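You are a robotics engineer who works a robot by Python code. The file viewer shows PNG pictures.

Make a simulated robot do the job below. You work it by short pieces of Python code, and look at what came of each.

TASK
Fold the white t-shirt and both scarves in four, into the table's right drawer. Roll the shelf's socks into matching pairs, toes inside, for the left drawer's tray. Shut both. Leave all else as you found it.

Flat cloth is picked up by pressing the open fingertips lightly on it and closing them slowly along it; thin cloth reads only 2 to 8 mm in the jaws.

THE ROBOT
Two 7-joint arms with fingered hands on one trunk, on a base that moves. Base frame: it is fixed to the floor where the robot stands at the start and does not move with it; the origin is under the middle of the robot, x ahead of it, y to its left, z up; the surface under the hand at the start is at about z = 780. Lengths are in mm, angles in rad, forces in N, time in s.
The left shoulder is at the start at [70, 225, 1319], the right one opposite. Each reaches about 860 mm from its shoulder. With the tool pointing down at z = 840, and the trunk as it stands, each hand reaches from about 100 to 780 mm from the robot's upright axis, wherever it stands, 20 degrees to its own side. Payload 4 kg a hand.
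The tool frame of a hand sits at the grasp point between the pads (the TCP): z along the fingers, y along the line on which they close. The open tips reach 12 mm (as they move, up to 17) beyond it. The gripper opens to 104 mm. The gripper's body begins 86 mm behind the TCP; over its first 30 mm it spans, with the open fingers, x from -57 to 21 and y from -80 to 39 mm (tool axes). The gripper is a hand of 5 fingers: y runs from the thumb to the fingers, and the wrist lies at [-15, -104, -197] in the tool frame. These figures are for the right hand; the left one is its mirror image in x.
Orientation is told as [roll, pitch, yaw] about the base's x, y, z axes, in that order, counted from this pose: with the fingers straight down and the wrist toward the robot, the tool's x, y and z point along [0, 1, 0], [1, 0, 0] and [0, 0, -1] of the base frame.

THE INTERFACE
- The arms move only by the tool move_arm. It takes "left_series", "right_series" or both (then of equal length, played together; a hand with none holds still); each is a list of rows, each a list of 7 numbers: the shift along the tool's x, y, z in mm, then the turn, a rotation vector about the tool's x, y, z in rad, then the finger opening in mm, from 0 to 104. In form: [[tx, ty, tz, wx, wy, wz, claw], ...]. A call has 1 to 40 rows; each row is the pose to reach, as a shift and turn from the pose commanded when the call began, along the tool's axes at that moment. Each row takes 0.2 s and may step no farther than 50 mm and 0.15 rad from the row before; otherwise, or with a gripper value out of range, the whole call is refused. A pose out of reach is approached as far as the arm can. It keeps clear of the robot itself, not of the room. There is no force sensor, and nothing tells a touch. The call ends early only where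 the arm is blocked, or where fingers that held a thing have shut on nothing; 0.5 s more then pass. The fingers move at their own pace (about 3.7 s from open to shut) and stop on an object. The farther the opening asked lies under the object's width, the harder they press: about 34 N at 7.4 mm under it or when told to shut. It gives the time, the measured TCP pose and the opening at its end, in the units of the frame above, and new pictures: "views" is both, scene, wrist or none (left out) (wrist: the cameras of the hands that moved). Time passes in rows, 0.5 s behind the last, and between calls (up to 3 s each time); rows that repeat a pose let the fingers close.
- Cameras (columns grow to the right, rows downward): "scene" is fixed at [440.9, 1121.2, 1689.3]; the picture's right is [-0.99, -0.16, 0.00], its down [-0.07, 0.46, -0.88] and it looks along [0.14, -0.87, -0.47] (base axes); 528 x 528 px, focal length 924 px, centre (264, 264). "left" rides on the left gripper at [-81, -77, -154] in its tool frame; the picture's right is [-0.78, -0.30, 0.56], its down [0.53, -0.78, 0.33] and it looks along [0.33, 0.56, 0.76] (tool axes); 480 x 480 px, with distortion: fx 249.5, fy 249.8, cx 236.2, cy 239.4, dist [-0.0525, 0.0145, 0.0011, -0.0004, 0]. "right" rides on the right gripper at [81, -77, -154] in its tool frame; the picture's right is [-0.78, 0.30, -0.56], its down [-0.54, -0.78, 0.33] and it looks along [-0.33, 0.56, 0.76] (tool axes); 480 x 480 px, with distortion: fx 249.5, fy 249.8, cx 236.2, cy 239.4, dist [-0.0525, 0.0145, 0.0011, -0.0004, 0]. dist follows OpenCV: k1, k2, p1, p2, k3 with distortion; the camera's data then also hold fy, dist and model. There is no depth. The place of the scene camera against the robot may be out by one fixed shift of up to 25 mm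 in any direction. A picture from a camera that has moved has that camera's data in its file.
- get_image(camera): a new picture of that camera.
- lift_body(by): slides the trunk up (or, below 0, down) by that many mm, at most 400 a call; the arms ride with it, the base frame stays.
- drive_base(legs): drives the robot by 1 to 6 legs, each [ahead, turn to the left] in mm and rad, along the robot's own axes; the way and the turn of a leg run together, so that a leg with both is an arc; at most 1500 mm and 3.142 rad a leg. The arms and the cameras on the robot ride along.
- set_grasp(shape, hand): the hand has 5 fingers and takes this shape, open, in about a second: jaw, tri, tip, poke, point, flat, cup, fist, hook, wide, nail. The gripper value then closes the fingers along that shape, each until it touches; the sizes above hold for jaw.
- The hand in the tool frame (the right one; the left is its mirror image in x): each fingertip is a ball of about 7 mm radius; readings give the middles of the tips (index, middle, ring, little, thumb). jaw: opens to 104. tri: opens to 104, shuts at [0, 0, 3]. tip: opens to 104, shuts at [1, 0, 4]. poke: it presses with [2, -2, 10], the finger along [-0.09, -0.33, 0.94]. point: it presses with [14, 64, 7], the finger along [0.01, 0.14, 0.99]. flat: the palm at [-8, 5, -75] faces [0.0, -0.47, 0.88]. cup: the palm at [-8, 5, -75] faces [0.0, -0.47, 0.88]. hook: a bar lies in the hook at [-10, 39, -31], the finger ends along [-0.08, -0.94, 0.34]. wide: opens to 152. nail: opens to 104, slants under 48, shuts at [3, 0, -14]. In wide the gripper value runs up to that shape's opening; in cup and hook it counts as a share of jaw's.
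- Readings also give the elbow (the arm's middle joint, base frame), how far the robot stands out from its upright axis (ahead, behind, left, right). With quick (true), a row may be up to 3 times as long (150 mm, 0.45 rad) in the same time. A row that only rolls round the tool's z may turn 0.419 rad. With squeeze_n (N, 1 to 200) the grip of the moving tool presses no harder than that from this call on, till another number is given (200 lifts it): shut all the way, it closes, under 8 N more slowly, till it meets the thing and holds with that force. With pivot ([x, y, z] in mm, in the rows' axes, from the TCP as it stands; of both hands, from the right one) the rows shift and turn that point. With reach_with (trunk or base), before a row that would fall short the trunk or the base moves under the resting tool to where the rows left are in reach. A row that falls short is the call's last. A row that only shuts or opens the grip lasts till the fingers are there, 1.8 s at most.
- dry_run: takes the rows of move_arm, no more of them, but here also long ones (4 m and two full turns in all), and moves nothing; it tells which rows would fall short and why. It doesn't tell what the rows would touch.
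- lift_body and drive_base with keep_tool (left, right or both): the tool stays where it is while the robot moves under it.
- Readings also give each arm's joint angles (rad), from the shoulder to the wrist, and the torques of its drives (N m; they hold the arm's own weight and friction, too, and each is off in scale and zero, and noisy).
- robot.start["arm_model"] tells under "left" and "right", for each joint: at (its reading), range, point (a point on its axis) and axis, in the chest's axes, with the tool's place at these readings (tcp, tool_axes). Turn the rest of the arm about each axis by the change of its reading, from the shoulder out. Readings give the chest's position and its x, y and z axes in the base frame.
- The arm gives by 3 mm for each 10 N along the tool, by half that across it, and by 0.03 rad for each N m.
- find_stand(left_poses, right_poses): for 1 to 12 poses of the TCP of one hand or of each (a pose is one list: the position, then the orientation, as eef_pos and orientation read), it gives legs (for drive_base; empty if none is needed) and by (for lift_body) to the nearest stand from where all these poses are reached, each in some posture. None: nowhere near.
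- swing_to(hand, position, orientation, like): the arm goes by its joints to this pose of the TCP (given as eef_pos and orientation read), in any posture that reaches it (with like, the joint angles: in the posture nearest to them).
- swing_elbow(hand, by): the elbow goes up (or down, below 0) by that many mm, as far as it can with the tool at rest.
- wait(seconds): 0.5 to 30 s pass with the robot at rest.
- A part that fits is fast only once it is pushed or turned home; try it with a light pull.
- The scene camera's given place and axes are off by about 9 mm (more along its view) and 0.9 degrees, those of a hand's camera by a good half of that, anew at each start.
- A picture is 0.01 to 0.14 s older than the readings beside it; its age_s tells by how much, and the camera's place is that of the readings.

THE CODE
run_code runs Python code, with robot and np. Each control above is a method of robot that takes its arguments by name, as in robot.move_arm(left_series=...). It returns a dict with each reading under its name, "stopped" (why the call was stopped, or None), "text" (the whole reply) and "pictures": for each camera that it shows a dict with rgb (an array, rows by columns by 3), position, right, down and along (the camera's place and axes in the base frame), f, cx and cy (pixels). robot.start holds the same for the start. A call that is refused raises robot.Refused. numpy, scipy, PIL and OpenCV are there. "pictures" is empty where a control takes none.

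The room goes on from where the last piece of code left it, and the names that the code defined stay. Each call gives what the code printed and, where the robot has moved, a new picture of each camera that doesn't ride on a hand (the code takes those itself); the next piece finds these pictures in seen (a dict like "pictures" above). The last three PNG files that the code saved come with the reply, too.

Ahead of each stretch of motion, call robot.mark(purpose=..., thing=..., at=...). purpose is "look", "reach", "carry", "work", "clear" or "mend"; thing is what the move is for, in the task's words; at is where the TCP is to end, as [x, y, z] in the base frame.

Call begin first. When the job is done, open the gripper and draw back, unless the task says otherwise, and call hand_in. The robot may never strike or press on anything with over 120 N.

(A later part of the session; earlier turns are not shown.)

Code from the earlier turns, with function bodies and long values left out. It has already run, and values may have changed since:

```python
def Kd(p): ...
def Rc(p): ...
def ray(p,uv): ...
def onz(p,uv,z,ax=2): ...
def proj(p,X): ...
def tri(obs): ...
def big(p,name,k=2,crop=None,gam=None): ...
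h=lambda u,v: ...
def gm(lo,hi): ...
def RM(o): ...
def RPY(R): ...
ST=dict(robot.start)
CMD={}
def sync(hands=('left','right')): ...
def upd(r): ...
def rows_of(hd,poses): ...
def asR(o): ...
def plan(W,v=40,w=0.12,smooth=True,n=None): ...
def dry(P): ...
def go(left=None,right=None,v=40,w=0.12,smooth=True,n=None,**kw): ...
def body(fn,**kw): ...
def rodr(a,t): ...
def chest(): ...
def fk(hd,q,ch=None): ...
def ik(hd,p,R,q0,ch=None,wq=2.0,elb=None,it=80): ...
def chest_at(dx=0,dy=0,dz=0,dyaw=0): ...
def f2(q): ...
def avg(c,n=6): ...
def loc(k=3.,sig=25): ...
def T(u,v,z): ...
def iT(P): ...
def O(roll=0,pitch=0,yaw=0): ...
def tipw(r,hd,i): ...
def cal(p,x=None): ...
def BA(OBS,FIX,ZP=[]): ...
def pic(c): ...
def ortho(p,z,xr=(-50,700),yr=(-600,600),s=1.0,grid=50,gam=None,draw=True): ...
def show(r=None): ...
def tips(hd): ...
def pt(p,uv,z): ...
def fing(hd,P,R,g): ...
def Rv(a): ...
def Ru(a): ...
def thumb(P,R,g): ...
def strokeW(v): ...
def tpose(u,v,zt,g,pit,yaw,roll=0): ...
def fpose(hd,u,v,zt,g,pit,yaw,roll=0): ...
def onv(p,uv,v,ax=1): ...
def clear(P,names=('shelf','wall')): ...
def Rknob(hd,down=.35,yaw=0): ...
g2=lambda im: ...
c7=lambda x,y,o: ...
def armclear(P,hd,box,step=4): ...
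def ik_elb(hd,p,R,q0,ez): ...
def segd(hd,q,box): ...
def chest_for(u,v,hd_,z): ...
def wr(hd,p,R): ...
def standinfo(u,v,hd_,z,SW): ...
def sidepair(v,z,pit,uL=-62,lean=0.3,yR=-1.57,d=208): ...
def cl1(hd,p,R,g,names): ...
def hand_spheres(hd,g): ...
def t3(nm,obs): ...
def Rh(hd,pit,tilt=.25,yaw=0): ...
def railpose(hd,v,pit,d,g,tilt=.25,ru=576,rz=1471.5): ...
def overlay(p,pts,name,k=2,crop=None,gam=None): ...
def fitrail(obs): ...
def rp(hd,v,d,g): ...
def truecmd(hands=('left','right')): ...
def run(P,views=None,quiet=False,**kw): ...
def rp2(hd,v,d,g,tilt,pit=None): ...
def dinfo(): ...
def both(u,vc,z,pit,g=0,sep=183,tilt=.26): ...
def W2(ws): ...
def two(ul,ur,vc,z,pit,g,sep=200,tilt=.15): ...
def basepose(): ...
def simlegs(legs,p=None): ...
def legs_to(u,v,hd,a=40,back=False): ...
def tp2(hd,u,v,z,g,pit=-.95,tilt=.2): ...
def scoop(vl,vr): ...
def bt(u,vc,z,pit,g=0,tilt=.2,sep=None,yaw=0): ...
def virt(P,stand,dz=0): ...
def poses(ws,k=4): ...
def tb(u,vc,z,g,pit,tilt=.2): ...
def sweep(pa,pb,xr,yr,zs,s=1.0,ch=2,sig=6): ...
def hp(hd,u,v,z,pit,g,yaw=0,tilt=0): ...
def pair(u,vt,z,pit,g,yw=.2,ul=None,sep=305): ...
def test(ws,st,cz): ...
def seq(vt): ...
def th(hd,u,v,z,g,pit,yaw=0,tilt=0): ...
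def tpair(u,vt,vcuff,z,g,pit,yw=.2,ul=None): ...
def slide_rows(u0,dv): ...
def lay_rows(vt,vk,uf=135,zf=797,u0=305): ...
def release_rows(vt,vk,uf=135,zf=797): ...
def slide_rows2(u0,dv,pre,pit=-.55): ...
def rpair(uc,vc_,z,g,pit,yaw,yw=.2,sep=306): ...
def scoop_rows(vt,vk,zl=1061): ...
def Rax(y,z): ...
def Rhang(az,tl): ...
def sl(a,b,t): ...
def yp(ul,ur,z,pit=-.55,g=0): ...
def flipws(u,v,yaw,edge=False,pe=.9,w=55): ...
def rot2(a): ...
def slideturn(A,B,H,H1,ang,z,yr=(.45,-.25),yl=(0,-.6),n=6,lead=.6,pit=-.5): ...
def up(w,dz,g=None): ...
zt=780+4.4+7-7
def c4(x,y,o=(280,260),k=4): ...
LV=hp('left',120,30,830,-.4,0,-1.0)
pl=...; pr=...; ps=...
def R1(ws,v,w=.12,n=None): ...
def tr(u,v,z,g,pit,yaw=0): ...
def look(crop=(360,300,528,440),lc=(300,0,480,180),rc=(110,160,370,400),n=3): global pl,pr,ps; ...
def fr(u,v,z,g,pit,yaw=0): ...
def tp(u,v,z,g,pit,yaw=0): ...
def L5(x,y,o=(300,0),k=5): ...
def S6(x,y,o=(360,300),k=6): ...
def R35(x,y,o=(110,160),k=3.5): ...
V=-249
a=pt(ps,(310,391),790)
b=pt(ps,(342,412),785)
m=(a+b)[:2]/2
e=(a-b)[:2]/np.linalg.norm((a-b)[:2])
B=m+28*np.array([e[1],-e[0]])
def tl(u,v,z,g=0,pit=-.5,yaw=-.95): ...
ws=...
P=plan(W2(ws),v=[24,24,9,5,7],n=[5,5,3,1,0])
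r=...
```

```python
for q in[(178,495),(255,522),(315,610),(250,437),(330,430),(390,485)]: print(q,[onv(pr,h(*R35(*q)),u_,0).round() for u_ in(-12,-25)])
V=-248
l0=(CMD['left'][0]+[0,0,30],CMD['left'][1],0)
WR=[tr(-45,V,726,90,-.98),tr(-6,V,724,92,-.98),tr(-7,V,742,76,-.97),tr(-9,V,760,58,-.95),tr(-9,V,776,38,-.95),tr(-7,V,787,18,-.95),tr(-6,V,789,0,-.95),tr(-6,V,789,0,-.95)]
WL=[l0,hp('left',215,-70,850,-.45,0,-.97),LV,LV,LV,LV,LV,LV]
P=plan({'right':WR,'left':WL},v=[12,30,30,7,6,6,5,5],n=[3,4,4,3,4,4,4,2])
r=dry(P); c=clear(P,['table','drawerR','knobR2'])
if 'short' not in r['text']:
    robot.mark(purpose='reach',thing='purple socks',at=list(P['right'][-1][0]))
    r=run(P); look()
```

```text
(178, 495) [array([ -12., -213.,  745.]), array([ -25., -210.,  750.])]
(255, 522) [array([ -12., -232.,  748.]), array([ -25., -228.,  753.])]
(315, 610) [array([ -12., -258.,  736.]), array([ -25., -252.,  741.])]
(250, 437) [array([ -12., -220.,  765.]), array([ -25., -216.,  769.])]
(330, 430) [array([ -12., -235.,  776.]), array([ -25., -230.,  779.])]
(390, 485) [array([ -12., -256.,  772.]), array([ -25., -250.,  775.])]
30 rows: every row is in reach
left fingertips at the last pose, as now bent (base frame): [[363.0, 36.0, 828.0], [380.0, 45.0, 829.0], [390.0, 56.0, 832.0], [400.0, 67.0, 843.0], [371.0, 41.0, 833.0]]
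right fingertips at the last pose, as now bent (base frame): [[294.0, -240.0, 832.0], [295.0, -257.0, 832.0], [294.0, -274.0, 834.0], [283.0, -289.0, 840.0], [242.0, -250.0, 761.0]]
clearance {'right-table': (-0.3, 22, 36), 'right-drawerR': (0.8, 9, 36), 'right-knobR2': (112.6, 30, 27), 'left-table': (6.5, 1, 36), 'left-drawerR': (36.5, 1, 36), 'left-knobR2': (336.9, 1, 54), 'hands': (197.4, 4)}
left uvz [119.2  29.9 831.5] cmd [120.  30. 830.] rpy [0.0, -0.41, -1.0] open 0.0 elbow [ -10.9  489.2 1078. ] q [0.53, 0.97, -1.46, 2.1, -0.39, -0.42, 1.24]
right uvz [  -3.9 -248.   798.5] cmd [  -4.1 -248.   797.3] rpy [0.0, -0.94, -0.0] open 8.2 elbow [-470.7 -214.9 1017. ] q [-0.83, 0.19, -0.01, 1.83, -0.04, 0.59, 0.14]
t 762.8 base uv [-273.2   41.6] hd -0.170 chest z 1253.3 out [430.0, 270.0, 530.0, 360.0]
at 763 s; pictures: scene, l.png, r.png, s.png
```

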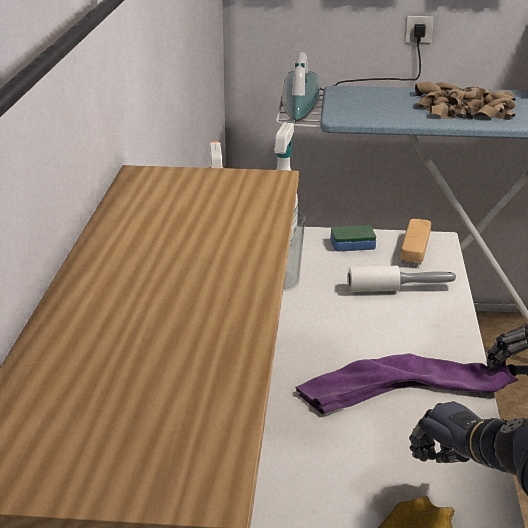

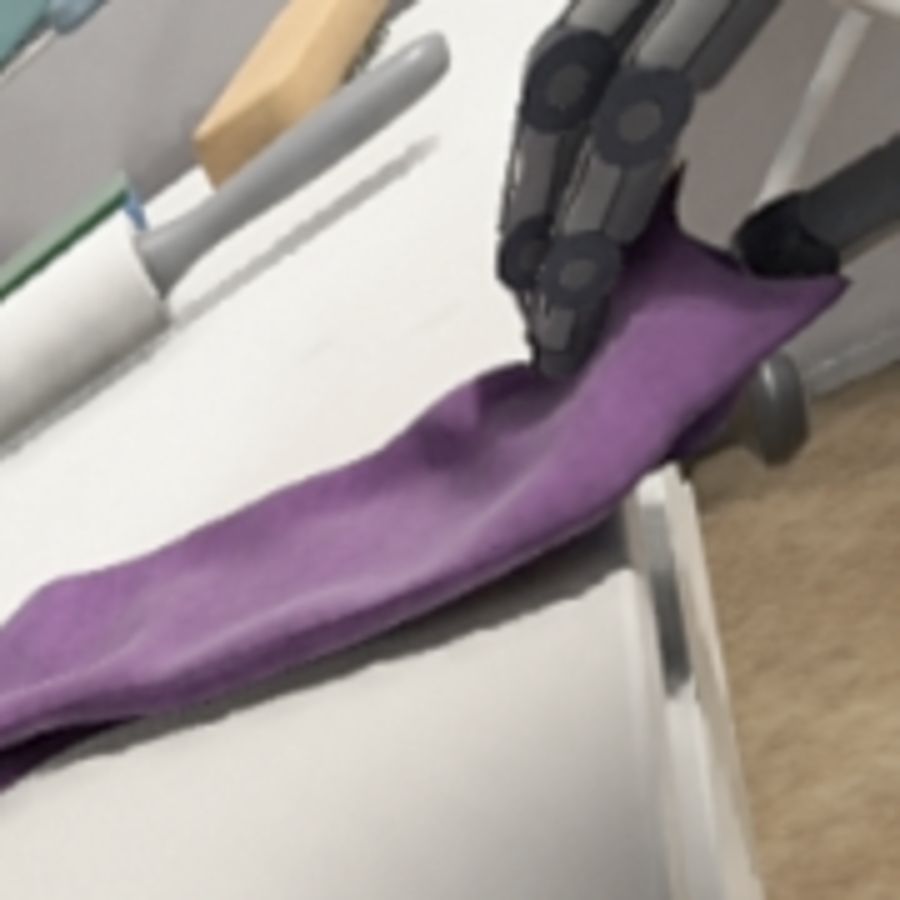

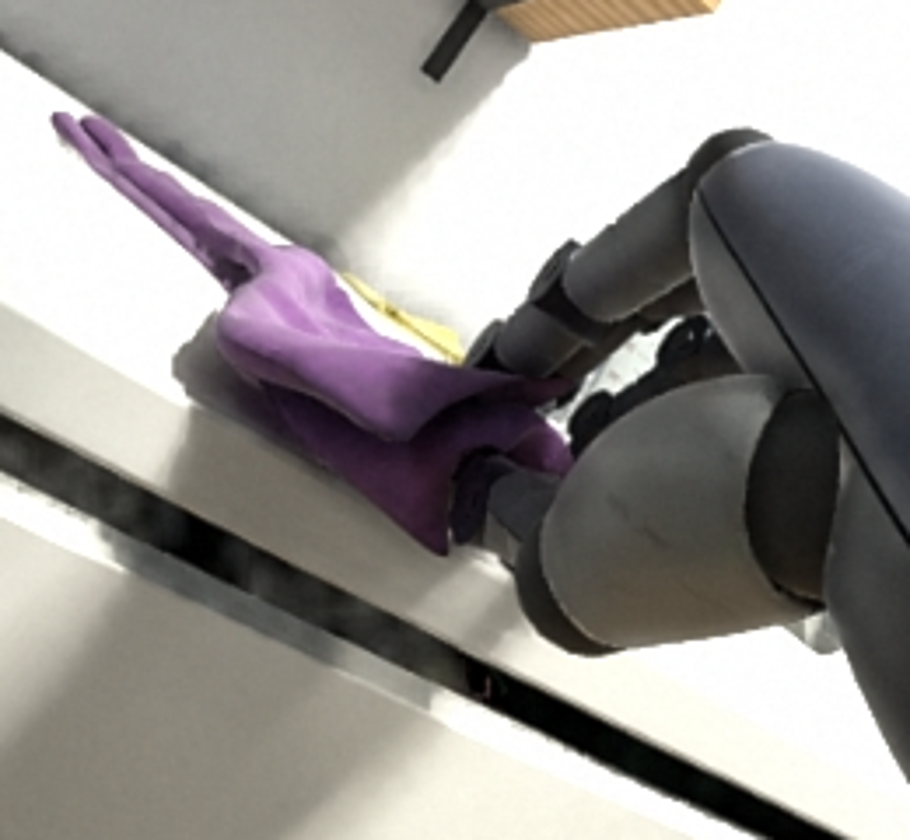

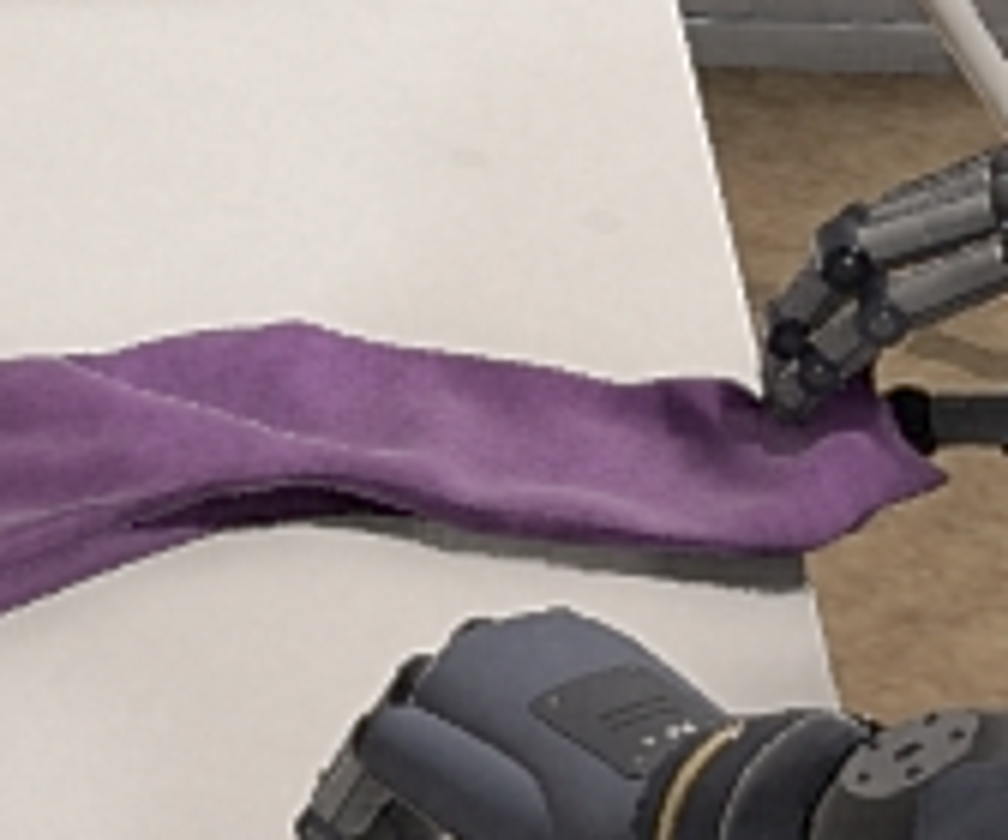

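```python
V=-246
ws=[tp(2,V,822,0,-.5),tp(22,V,831,0,.1),tp(42,V,822,0,.6),tp(53,V,808,0,.9),tp(53,V,808,0,.9),tr(48,V,817,14,.55),tr(52,V,808,32,.15),tr(53,V,794,42,-.25),tr(53,V,791,42,-.4)]
P=R1(ws,[8,8,8,8,5,6,7,7,5],w=.125,n=[0,0,0,0,1,4,4,4,2])
r=dry(P); c=clear(P,['table','shelf'])
if 'short' not in r['text']:
    robot.mark(purpose='work',thing='purple socks',at=list(P['right'][-1][0]))
    r=run(P); look()
```

```text
30 rows: every row is in reach
right fingertips at the last pose, as now bent (base frame): [[360.0, -238.0, 807.0], [363.0, -249.0, 808.0], [356.0, -267.0, 809.0], [354.0, -282.0, 821.0], [345.0, -244.0, 806.0]]
clearance {'right-table': (2.2, 30, 36), 'right-shelf': (174.5, 15, 53)}
left uvz [118.4  30.4 831.8] cmd [120.  30. 830.] rpy [0.0, -0.41, -1.0] open 0.0 elbow [ -10.9  489.2 1078. ] q [0.53, 0.97, -1.46, 2.1, -0.39, -0.42, 1.24]
right uvz [  77.1 -246.1  810. ] cmd [  78.2 -246.   805.3] rpy [-0.0, -0.4, 0.01] open 41.8 elbow [-383.9 -339.8  993. ] q [-0.5, 0.56, -0.28, 2.17, -0.26, -0.57, 0.66]
t 769.4 base uv [-273.2   41.6] hd -0.170 chest z 1253.4 out [440.0, 270.0, 530.0, 490.0]
at 769 s; pictures: scene, l.png, r.png, s.png
```

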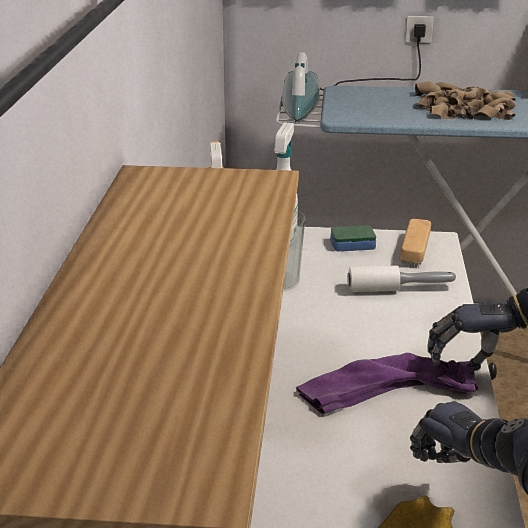

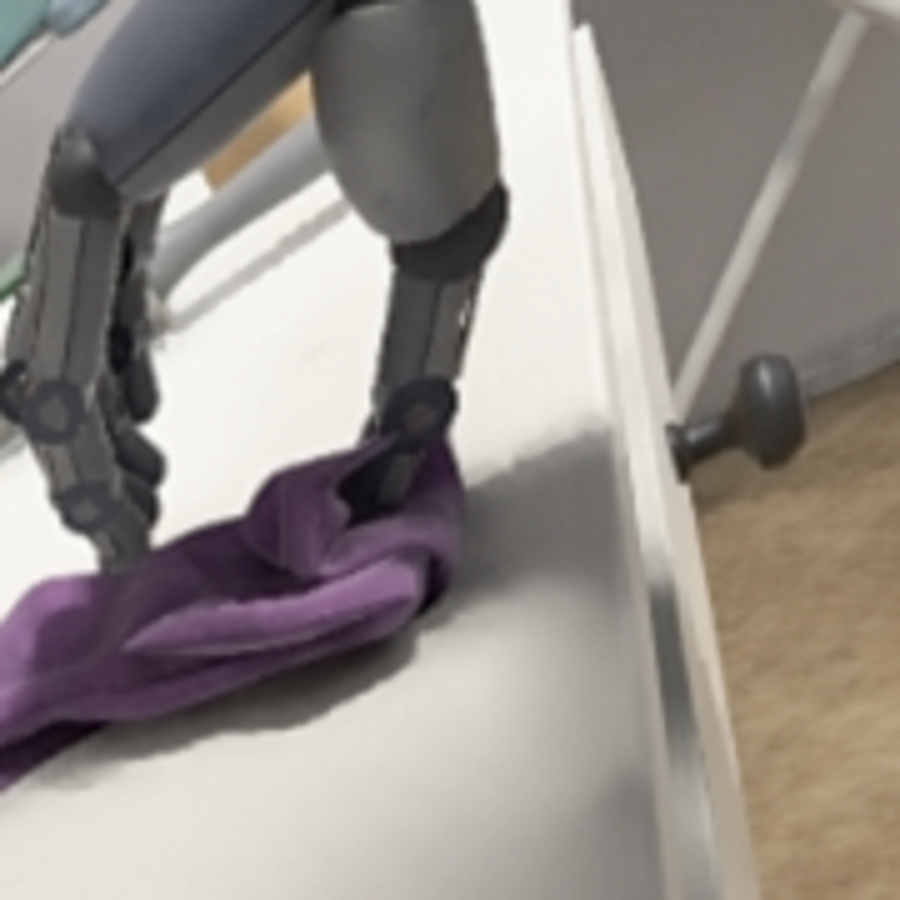

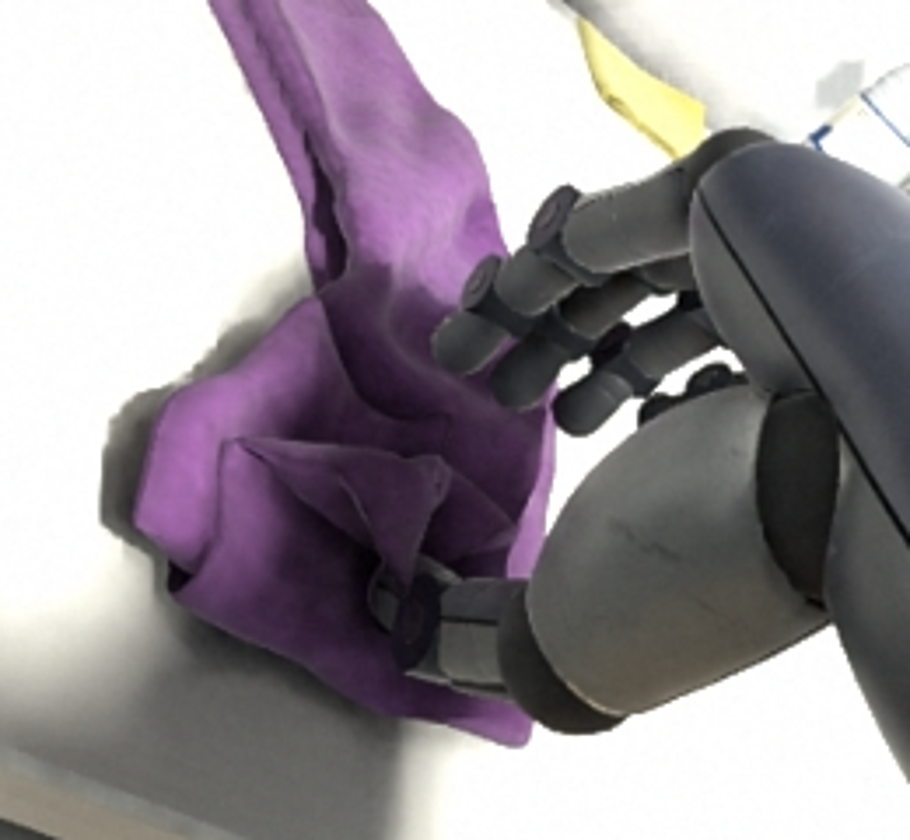

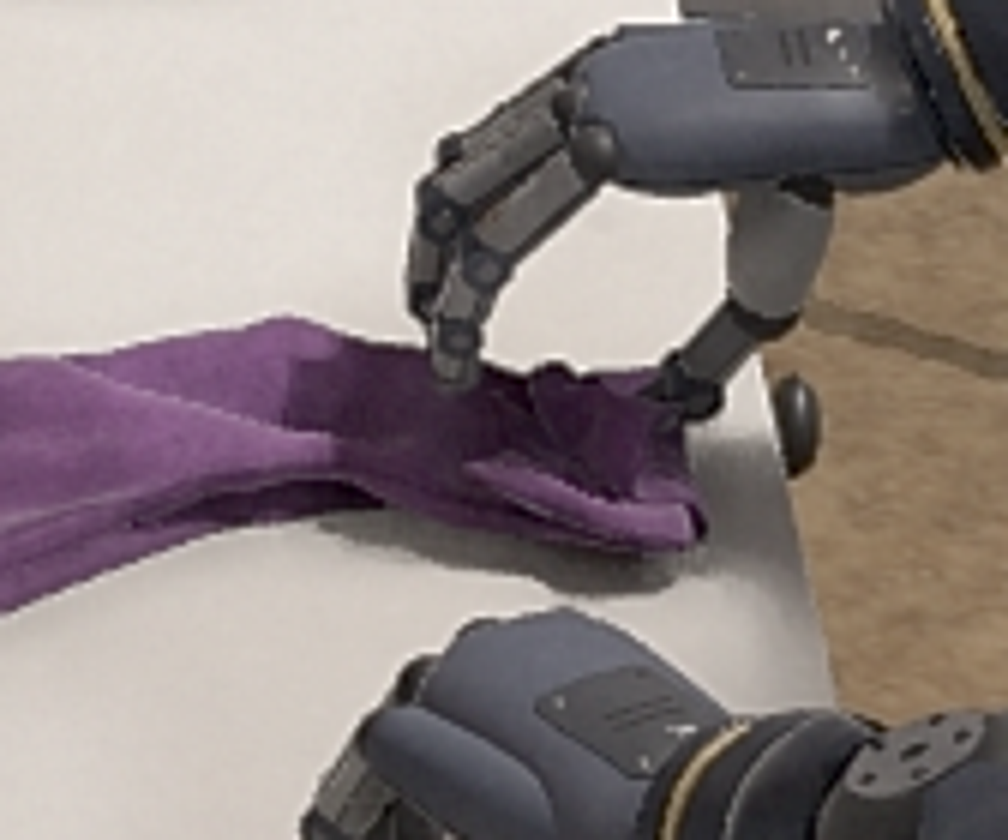

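```python
t3('outer toe left corner',[(pl,L5(315,577)),(pr,R35(235,440))])
t3('outer toe tip',[(pl,L5(388,440)),(pr,R35(408,585))])
t3('inner toe tip',[(pl,L5(127,646)),(pr,R35(322,295)),(ps,S6(466,465))])
t3('left apex',[(pl,L5(415,575)),(pr,R35(140,520))])
t3('curl top',[(pl,L5(275,472)),(pr,R35(442,462))])
print([pt(pr,h(*R35(*q)),795).round() for q in[(175,595),(380,712),(525,742),(515,525),(400,420)]])
print(tips('right').round(),ST['right_fingertips'])
```

```text
outer toe left corner [  56.5 -203.4  802.4] [1.5, 1.5]
outer toe tip [  40.8 -241.2  808.6] [1.5, 1.5]
inner toe tip [ 103.1 -209.7  805.2] [2.0, 2.9, 1.1]
left apex [  36.7 -194.3  796.7] [1.0, 1.0]
curl top [  64.7 -240.6  815.7] [2.4, 2.4]
[array([  29., -205.,  795.]), array([  26., -248.,  795.]), array([  33., -283.,  795.]), array([  86., -281.,  795.]), array([  97., -244.,  795.])]
[[ 105. -240.  817.]
 [ 104. -257.  818.]
 [ 103. -274.  821.]
 [ 101. -289.  834.]
 [  51. -246.  795.]] [[6.2, 28.8, 4.6], [-11.0, 28.1, 3.2], [-28.2, 28.4, -0.2], [-43.0, 31.2, -12.3], [0.4, -29.5, 3.6]]
at 769 s; pictures: none, as the robot has not moved
```

```python
ws=[tr(52,V,791.5,22,-.75),tr(52,V,792,5,-.8),tr(52,V,792,5,-.8),fr(68,V,796,5,-.2),fr(67,V,792,6,.2),fr(66,V,791,22,.45),fr(66,V,791,40,.42)]
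P=R1(ws,[6,6,6,6,5,6,6],w=.13,n=[4,4,1,0,0,4,4])
r=dry(P); c=clear(P,['table','shelf'])
if 'short' not in r['text']:
    robot.mark(purpose='work',thing='purple socks',at=list(P['right'][-1][0]))
    r=run(P); look(); print(tips('right').round())
```

```text
25 rows: every row is in reach
right fingertips at the last pose, as now bent (base frame): [[335.0, -232.0, 792.0], [337.0, -249.0, 792.0], [340.0, -266.0, 796.0], [349.0, -280.0, 805.0], [285.0, -242.0, 816.0]]
clearance {'right-table': (2.0, 2, 36), 'right-shelf': (268.6, 21, 53)}
left uvz [118.5  30.4 831.7] cmd [120.  30. 830.] rpy [0.0, -0.41, -1.0] open 0.0 elbow [ -10.8  490.2 1078. ] q [0.53, 0.97, -1.46, 2.1, -0.39, -0.42, 1.24]
right uvz [  43.1 -243.5  811.3] cmd [  43.  -243.5  805.7] rpy [-0.01, 0.42, -0.0] open 43.7 elbow [-229.7 -395.7  990. ] q [0.1, 0.68, -0.55, 2.12, 0.49, -1.6, 0.57]
t 774.9 base uv [-273.2   41.6] hd -0.170 chest z 1253.2 out [430.0, 270.0, 530.0, 520.0]
[[  70. -238.  796.]
 [  69. -255.  797.]
 [  68. -272.  800.]
 [  75. -285.  811.]
 [  16. -243.  820.]]
at 775 s; pictures: scene, l.png, r.png, s.png
```

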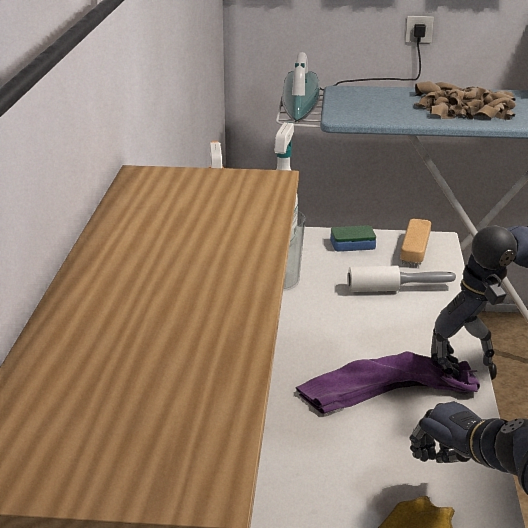

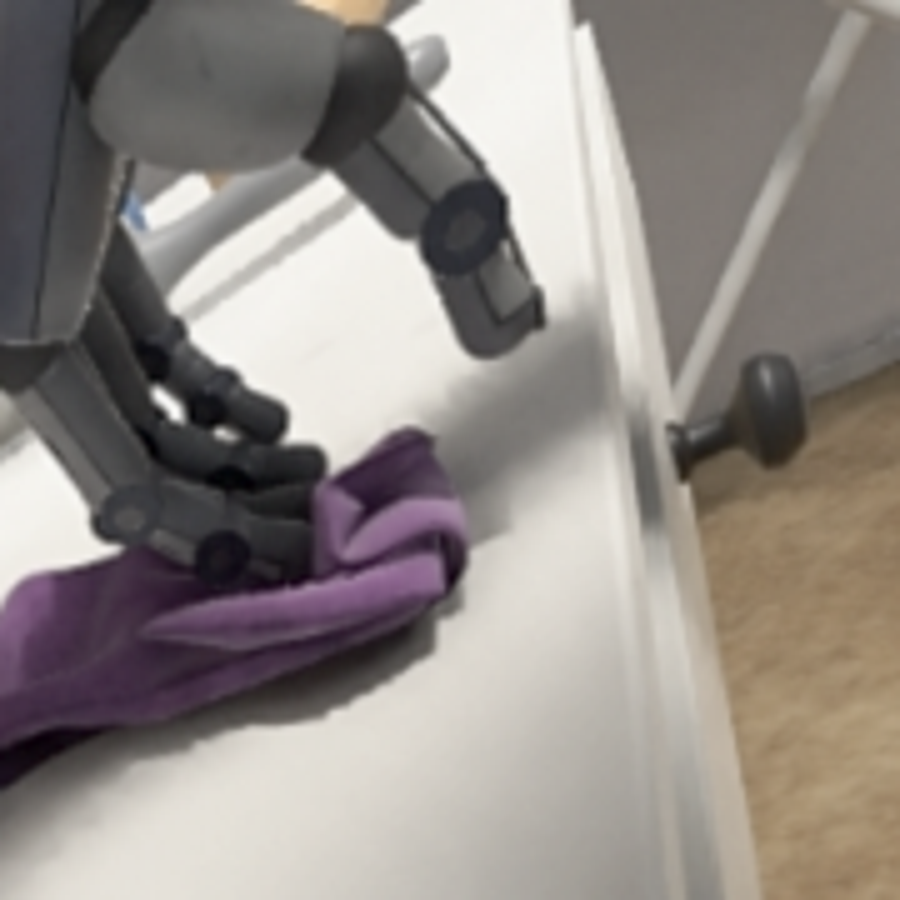

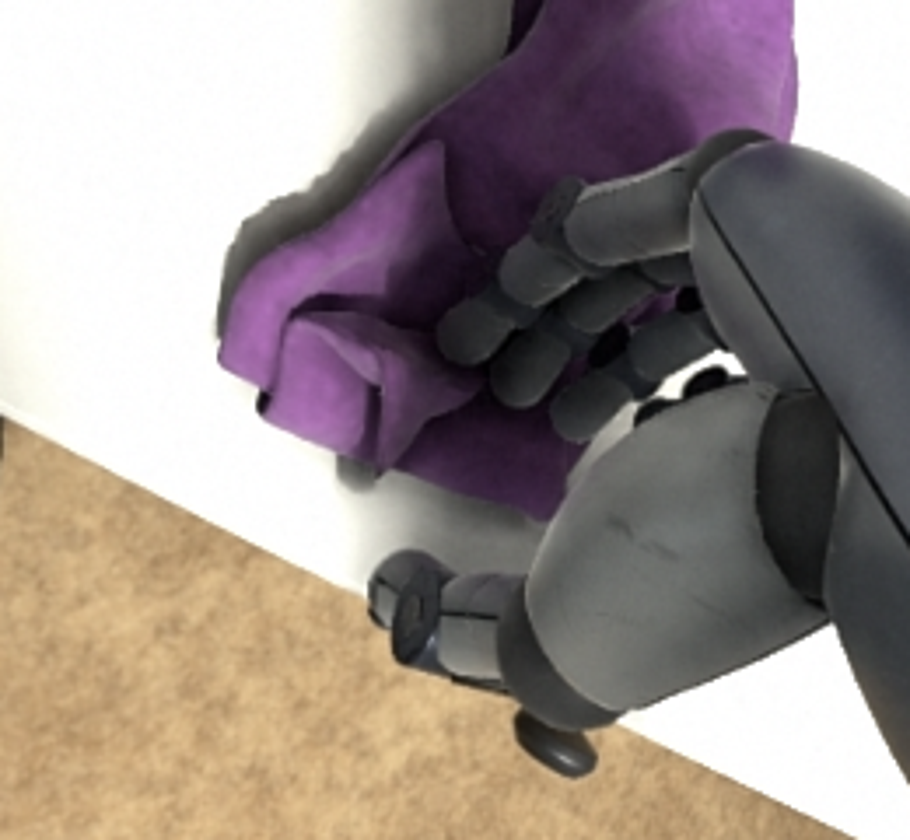

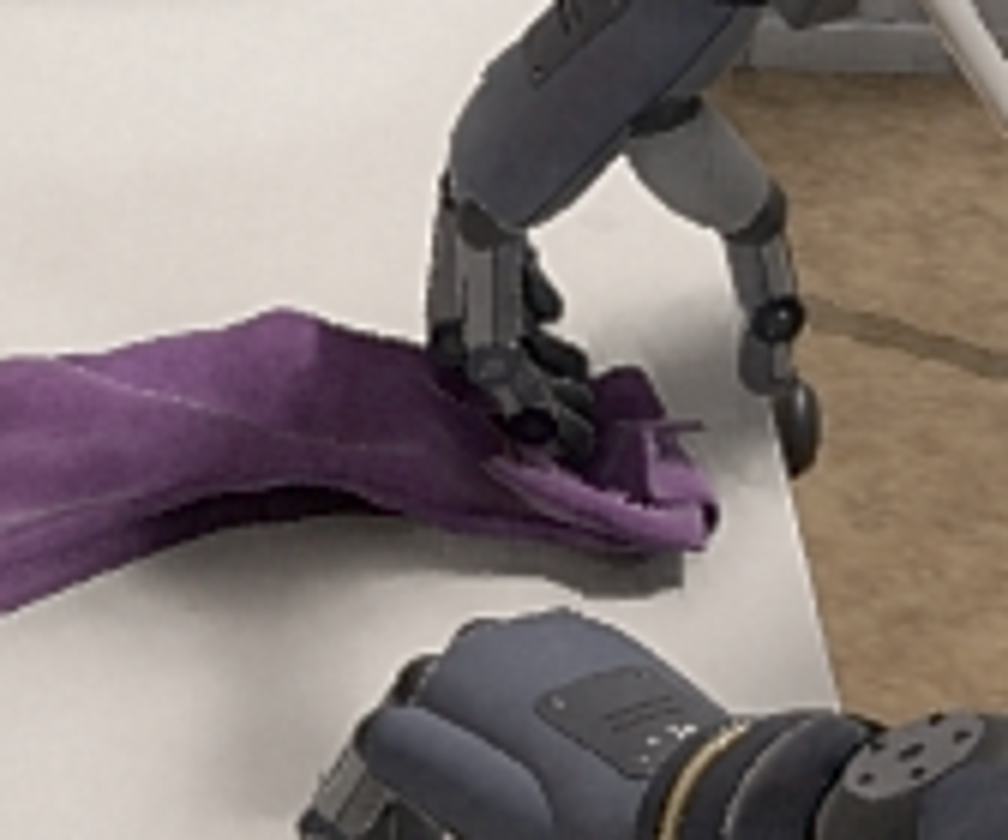

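```python
V=-244
ws=[fr(25,V,791,55,.3),fr(25,V,791,56,-.3),fr(25,V,791,30,-.55),fr(25,V,791,19,-.25),fr(25,V,792,11,-.12)]
p_,R_,g_=ws[-1]; ws+=[(p_,R_,0),(p_,R_,0)]
P=R1(ws,[8,8,6,6,6,6,6],w=.12,n=[0,0,5,3,3,3,2])
r=dry(P); c=clear(P,['table','drawerR'])
if 'short' not in r['text']:
    robot.mark(purpose='work',thing='purple socks',at=list(P['right'][-1][0]))
    r=run(P); look(); print(tips('right').round())
```

```text
28 rows: every row is in reach
right fingertips at the last pose, as now bent (base frame): [[311.0, -232.0, 795.0], [311.0, -249.0, 795.0], [310.0, -266.0, 799.0], [312.0, -280.0, 811.0], [254.0, -242.0, 790.0]]
clearance {'right-table': (-0.6, 21, 36), 'right-drawerR': (17.0, 17, 36)}
left uvz [119.   30.2 831.6] cmd [120.  30. 830.] rpy [0.0, -0.41, -1.0] open 0.0 elbow [ -10.9  489.2 1078. ] q [0.53, 0.97, -1.46, 2.1, -0.39, -0.42, 1.24]
right uvz [  12.4 -240.9  798.5] cmd [  12.1 -241.5  794.5] rpy [-0.0, -0.12, 0.0] open 1.3 elbow [-368.5 -401.2 1031. ] q [-0.47, 0.79, -0.43, 2.3, -0.15, -0.9, 0.8]
t 781.6 base uv [-273.2   41.6] hd -0.170 chest z 1253.5 out [430.0, 270.0, 530.0, 550.0]
[[  23. -232.  795.]
 [  18. -252.  797.]
 [  15. -269.  798.]
 [  16. -283.  811.]
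 [  16. -242.  801.]]
at 782 s; pictures: scene, l.png, r.png, s.png
```

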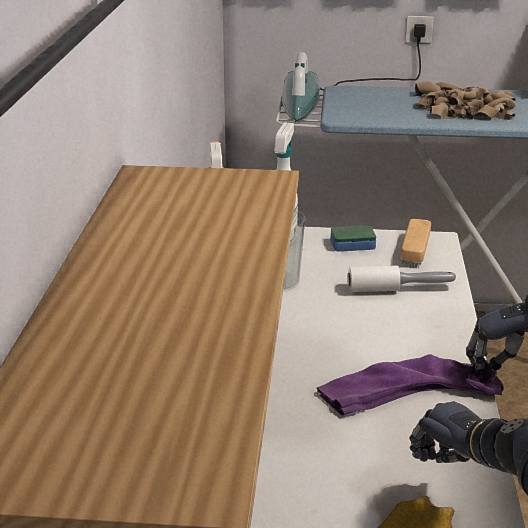

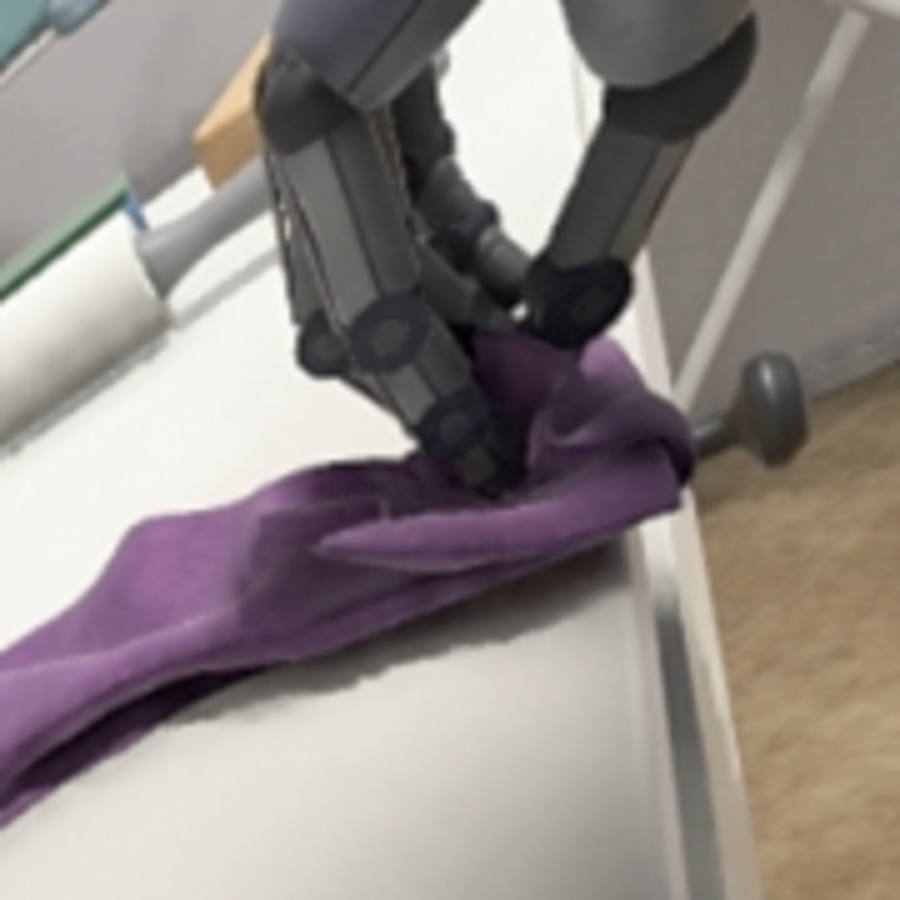

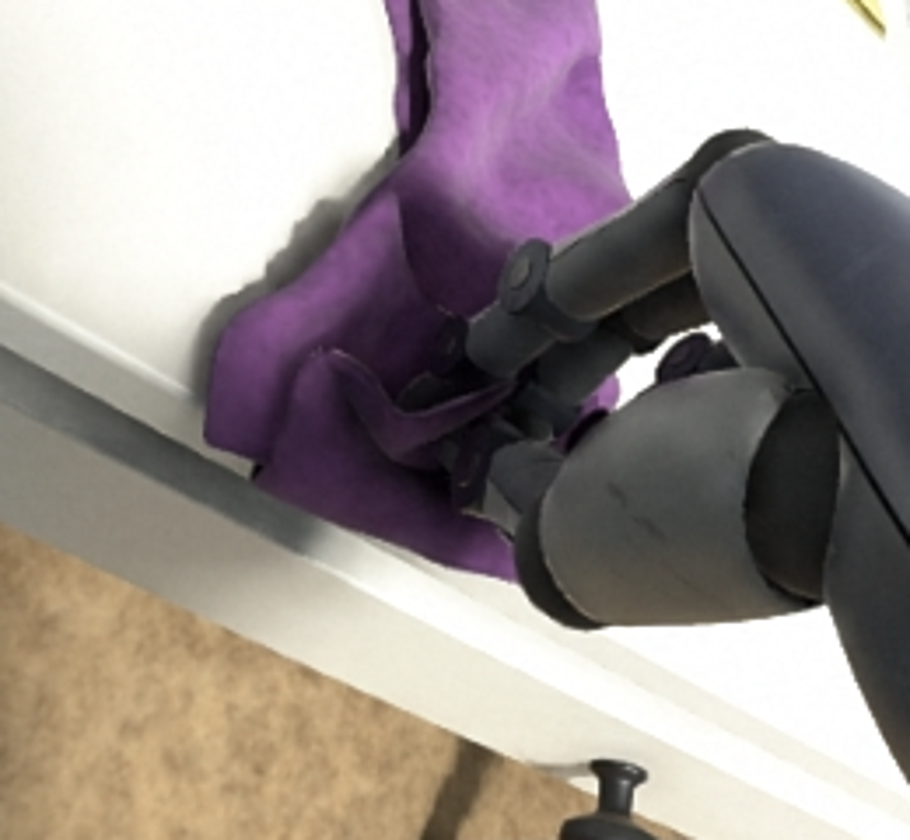

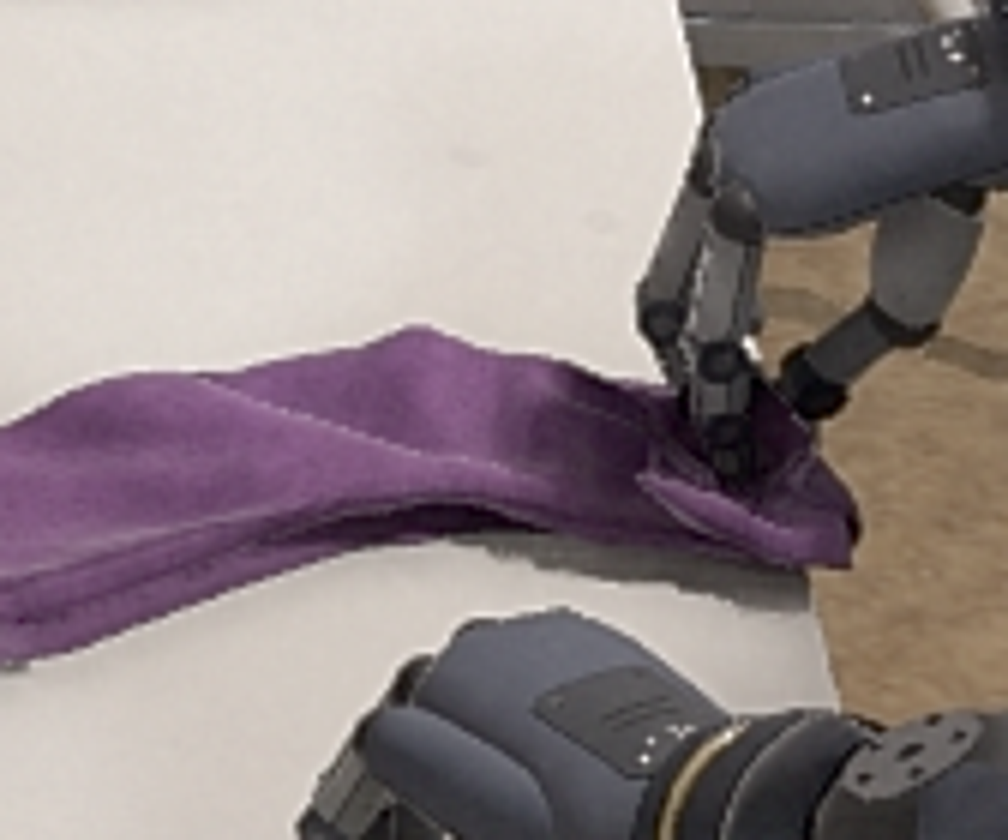

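```python
V=-241
ws=[fr(21,-244,791,24,.3),fr(9,V,791,50,.3),fr(9,V,791,52,-.35),fr(9,V,791,36,-.85),fr(9,V,791,22,-1.0),fr(9,V,792,13,-.87),fr(10,V,796,7,-.75)]
p_,R_,g_=ws[-1]; ws+=[(p_,R_,0),(p_,R_,0)]
P=R1(ws,[6,6,8,8,6,6,6,6,6],w=.13,n=[4,4,0,0,3,2,2,2,2])
r=dry(P); c=clear(P,['table','drawerR'])
if 'short' not in r['text']:
    robot.mark(purpose='mend',thing='purple socks',at=list(P['right'][-1][0]))
    r=run(P); look(); print(tips('right').round())
```

```text
28 rows: every row is in reach
right fingertips at the last pose, as now bent (base frame): [[278.0, -229.0, 796.0], [275.0, -248.0, 796.0], [273.0, -266.0, 795.0], [267.0, -281.0, 806.0], [270.0, -239.0, 797.0]]
clearance {'right-table': (-3.1, 28, 36), 'right-drawerR': (9.9, 20, 36)}
left uvz [119.1  30.2 831.8] cmd [120.  30. 830.] rpy [-0.0, -0.41, -1.01] open 0.0 elbow [ -10.9  489.2 1079. ] q [0.53, 0.97, -1.46, 2.1, -0.39, -0.42, 1.24]
right uvz [  -0.9 -238.3  793.7] cmd [  -0.4 -238.5  791.8] rpy [-0.0, -0.75, -0.0] open 3.4 elbow [-472.2 -169.6 1021. ] q [-0.85, 0.05, 0.08, 1.98, -0.64, 0.33, 0.65]
t 788.2 base uv [-273.2   41.6] hd -0.170 chest z 1253.9 out [430.0, 270.0, 530.0, 340.0]
[[  13. -235.  799.]
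 [   9. -250.  798.]
 [   2. -266.  797.]
 [  -5. -282.  807.]
 [  -3. -239.  790.]]
at 788 s; pictures: scene, l.png, r.png, s.png
```

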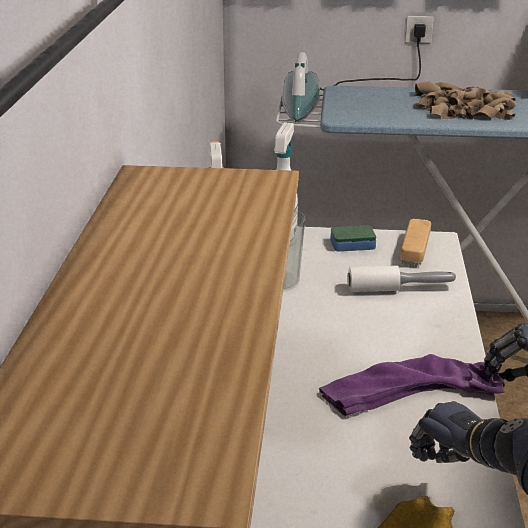

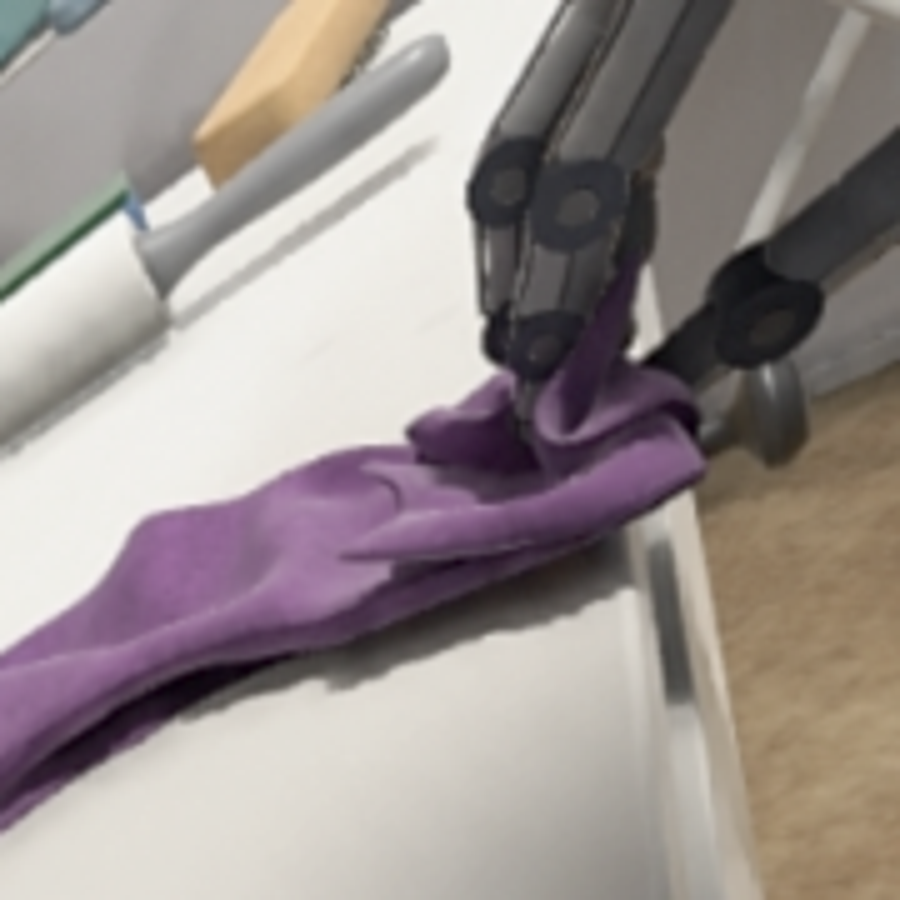

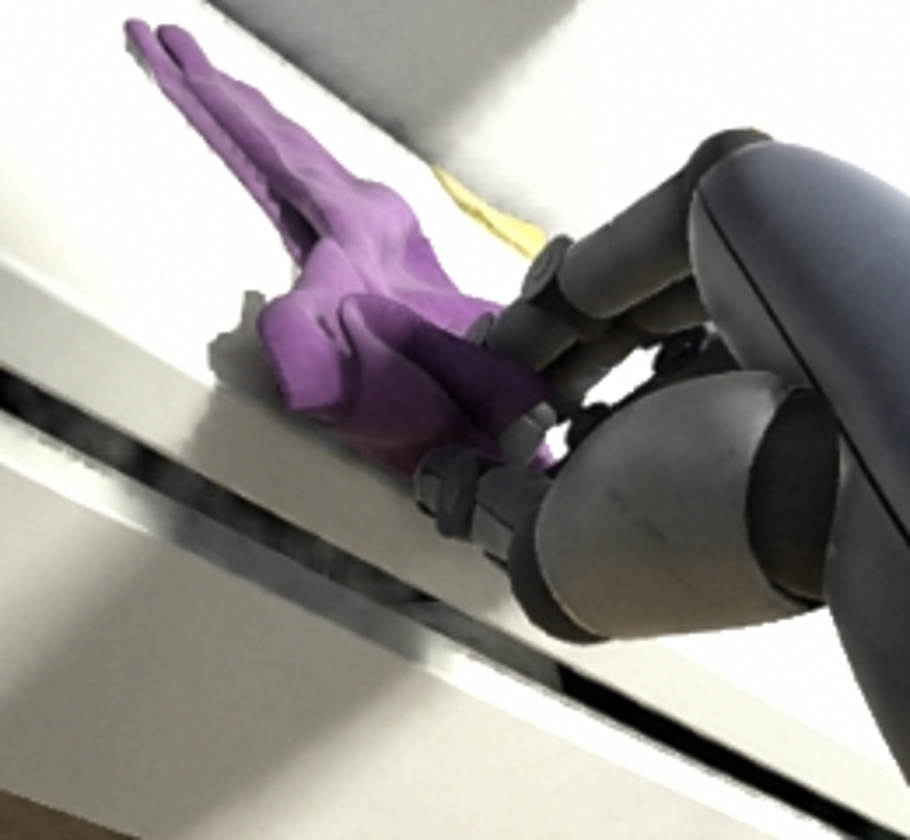

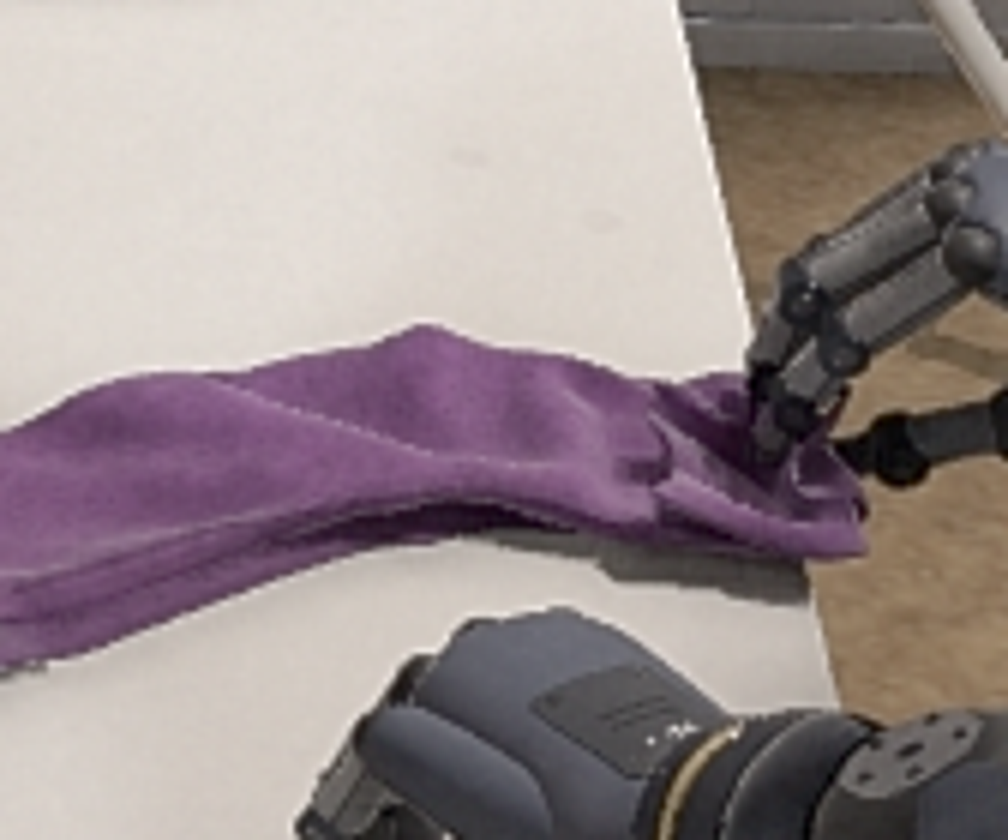

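```python
ortho(ps,788,xr=(-40,340),yr=(-350,-80),s=2.5,gam=lambda a:(255*(a/255.)**.75).astype(np.uint8)).save('a.png')
ortho(pl,784,xr=(-40,340),yr=(-350,-80),s=2.5,gam=lambda a:(255*(a/255.)**.75).astype(np.uint8)).save('b.png')
```

```text
at 788 s; pictures: a.png, b.png
```

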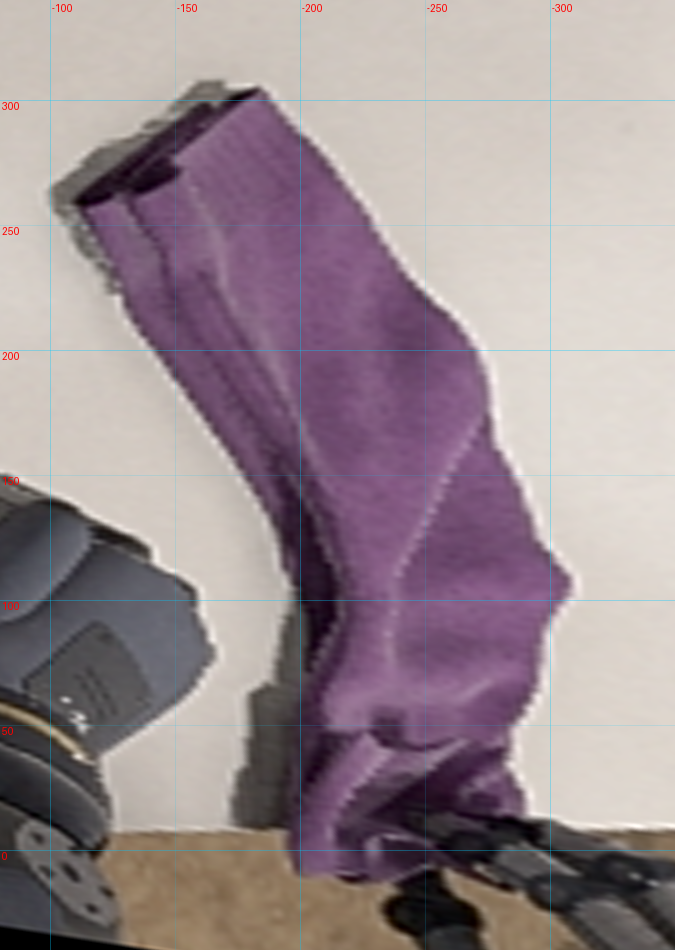

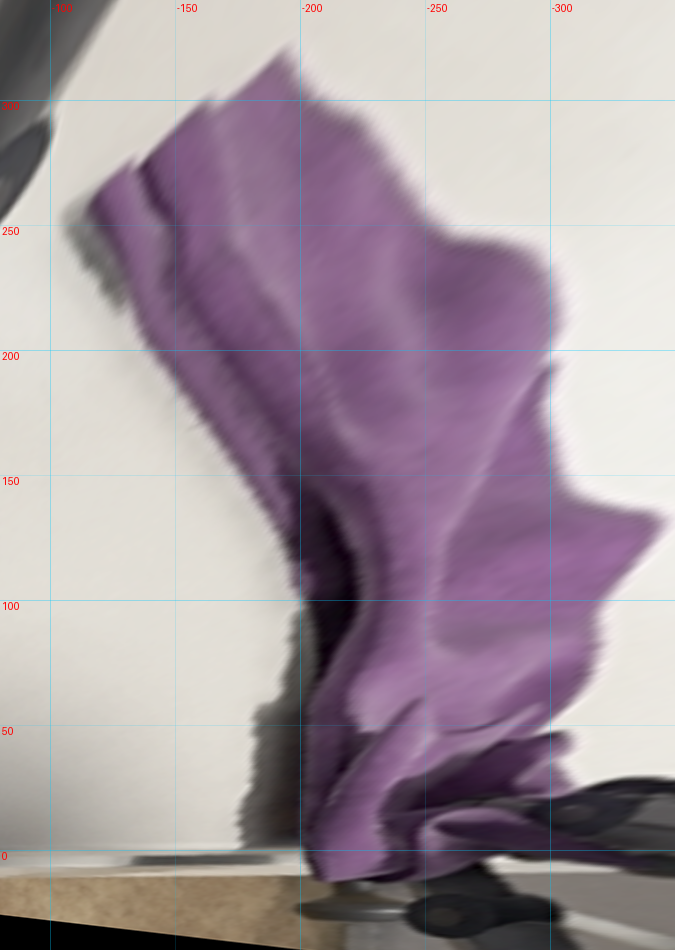

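```python
V=-241
ws=[tp(8,V,820,0,-.35),tp(35,V,837,0,.15),tp(66,V,830,0,.6),tp(81,V,814,0,.9),tp(81,V,814,0,.9)]
P=R1(ws,[8,9,9,8,5],w=.125,n=[0,0,0,0,1])
r=dry(P); c=clear(P,['table','shelf'])
if 'short' not in r['text']:
    robot.mark(purpose='work',thing='purple socks',at=list(P['right'][-1][0]))
    r=run(P); look(); print(tips('right').round())
```

```text
16 rows: every row is in reach
right fingertips at the last pose, as now bent (base frame): [[354.0, -231.0, 801.0], [354.0, -246.0, 805.0], [355.0, -261.0, 811.0], [366.0, -276.0, 818.0], [347.0, -236.0, 818.0]]
clearance {'right-table': (4.6, 1, 36), 'right-shelf': (146.0, 16, 53)}
left uvz [119.   30.  831.8] cmd [120.  30. 830.] rpy [-0.0, -0.41, -1.01] open 0.0 elbow [ -10.9  489.2 1078. ] q [0.53, 0.97, -1.46, 2.1, -0.39, -0.42, 1.24]
right uvz [  81.  -240.5  815.2] cmd [  81. -241.  814.] rpy [-0.01, 0.9, 0.0] open 1.5 elbow [-104.3 -368.1 1005. ] q [0.53, 0.51, -0.76, 1.61, 0.82, -1.91, 0.52]
t 791.8 base uv [-273.2   41.6] hd -0.170 chest z 1253.8 out [540.0, 270.0, 530.0, 480.0]
[[  84. -232.  803.]
 [  84. -252.  806.]
 [  83. -268.  813.]
 [  93. -283.  819.]
 [  78. -239.  818.]]
at 792 s; pictures: scene, l.png, r.png, s.png
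```

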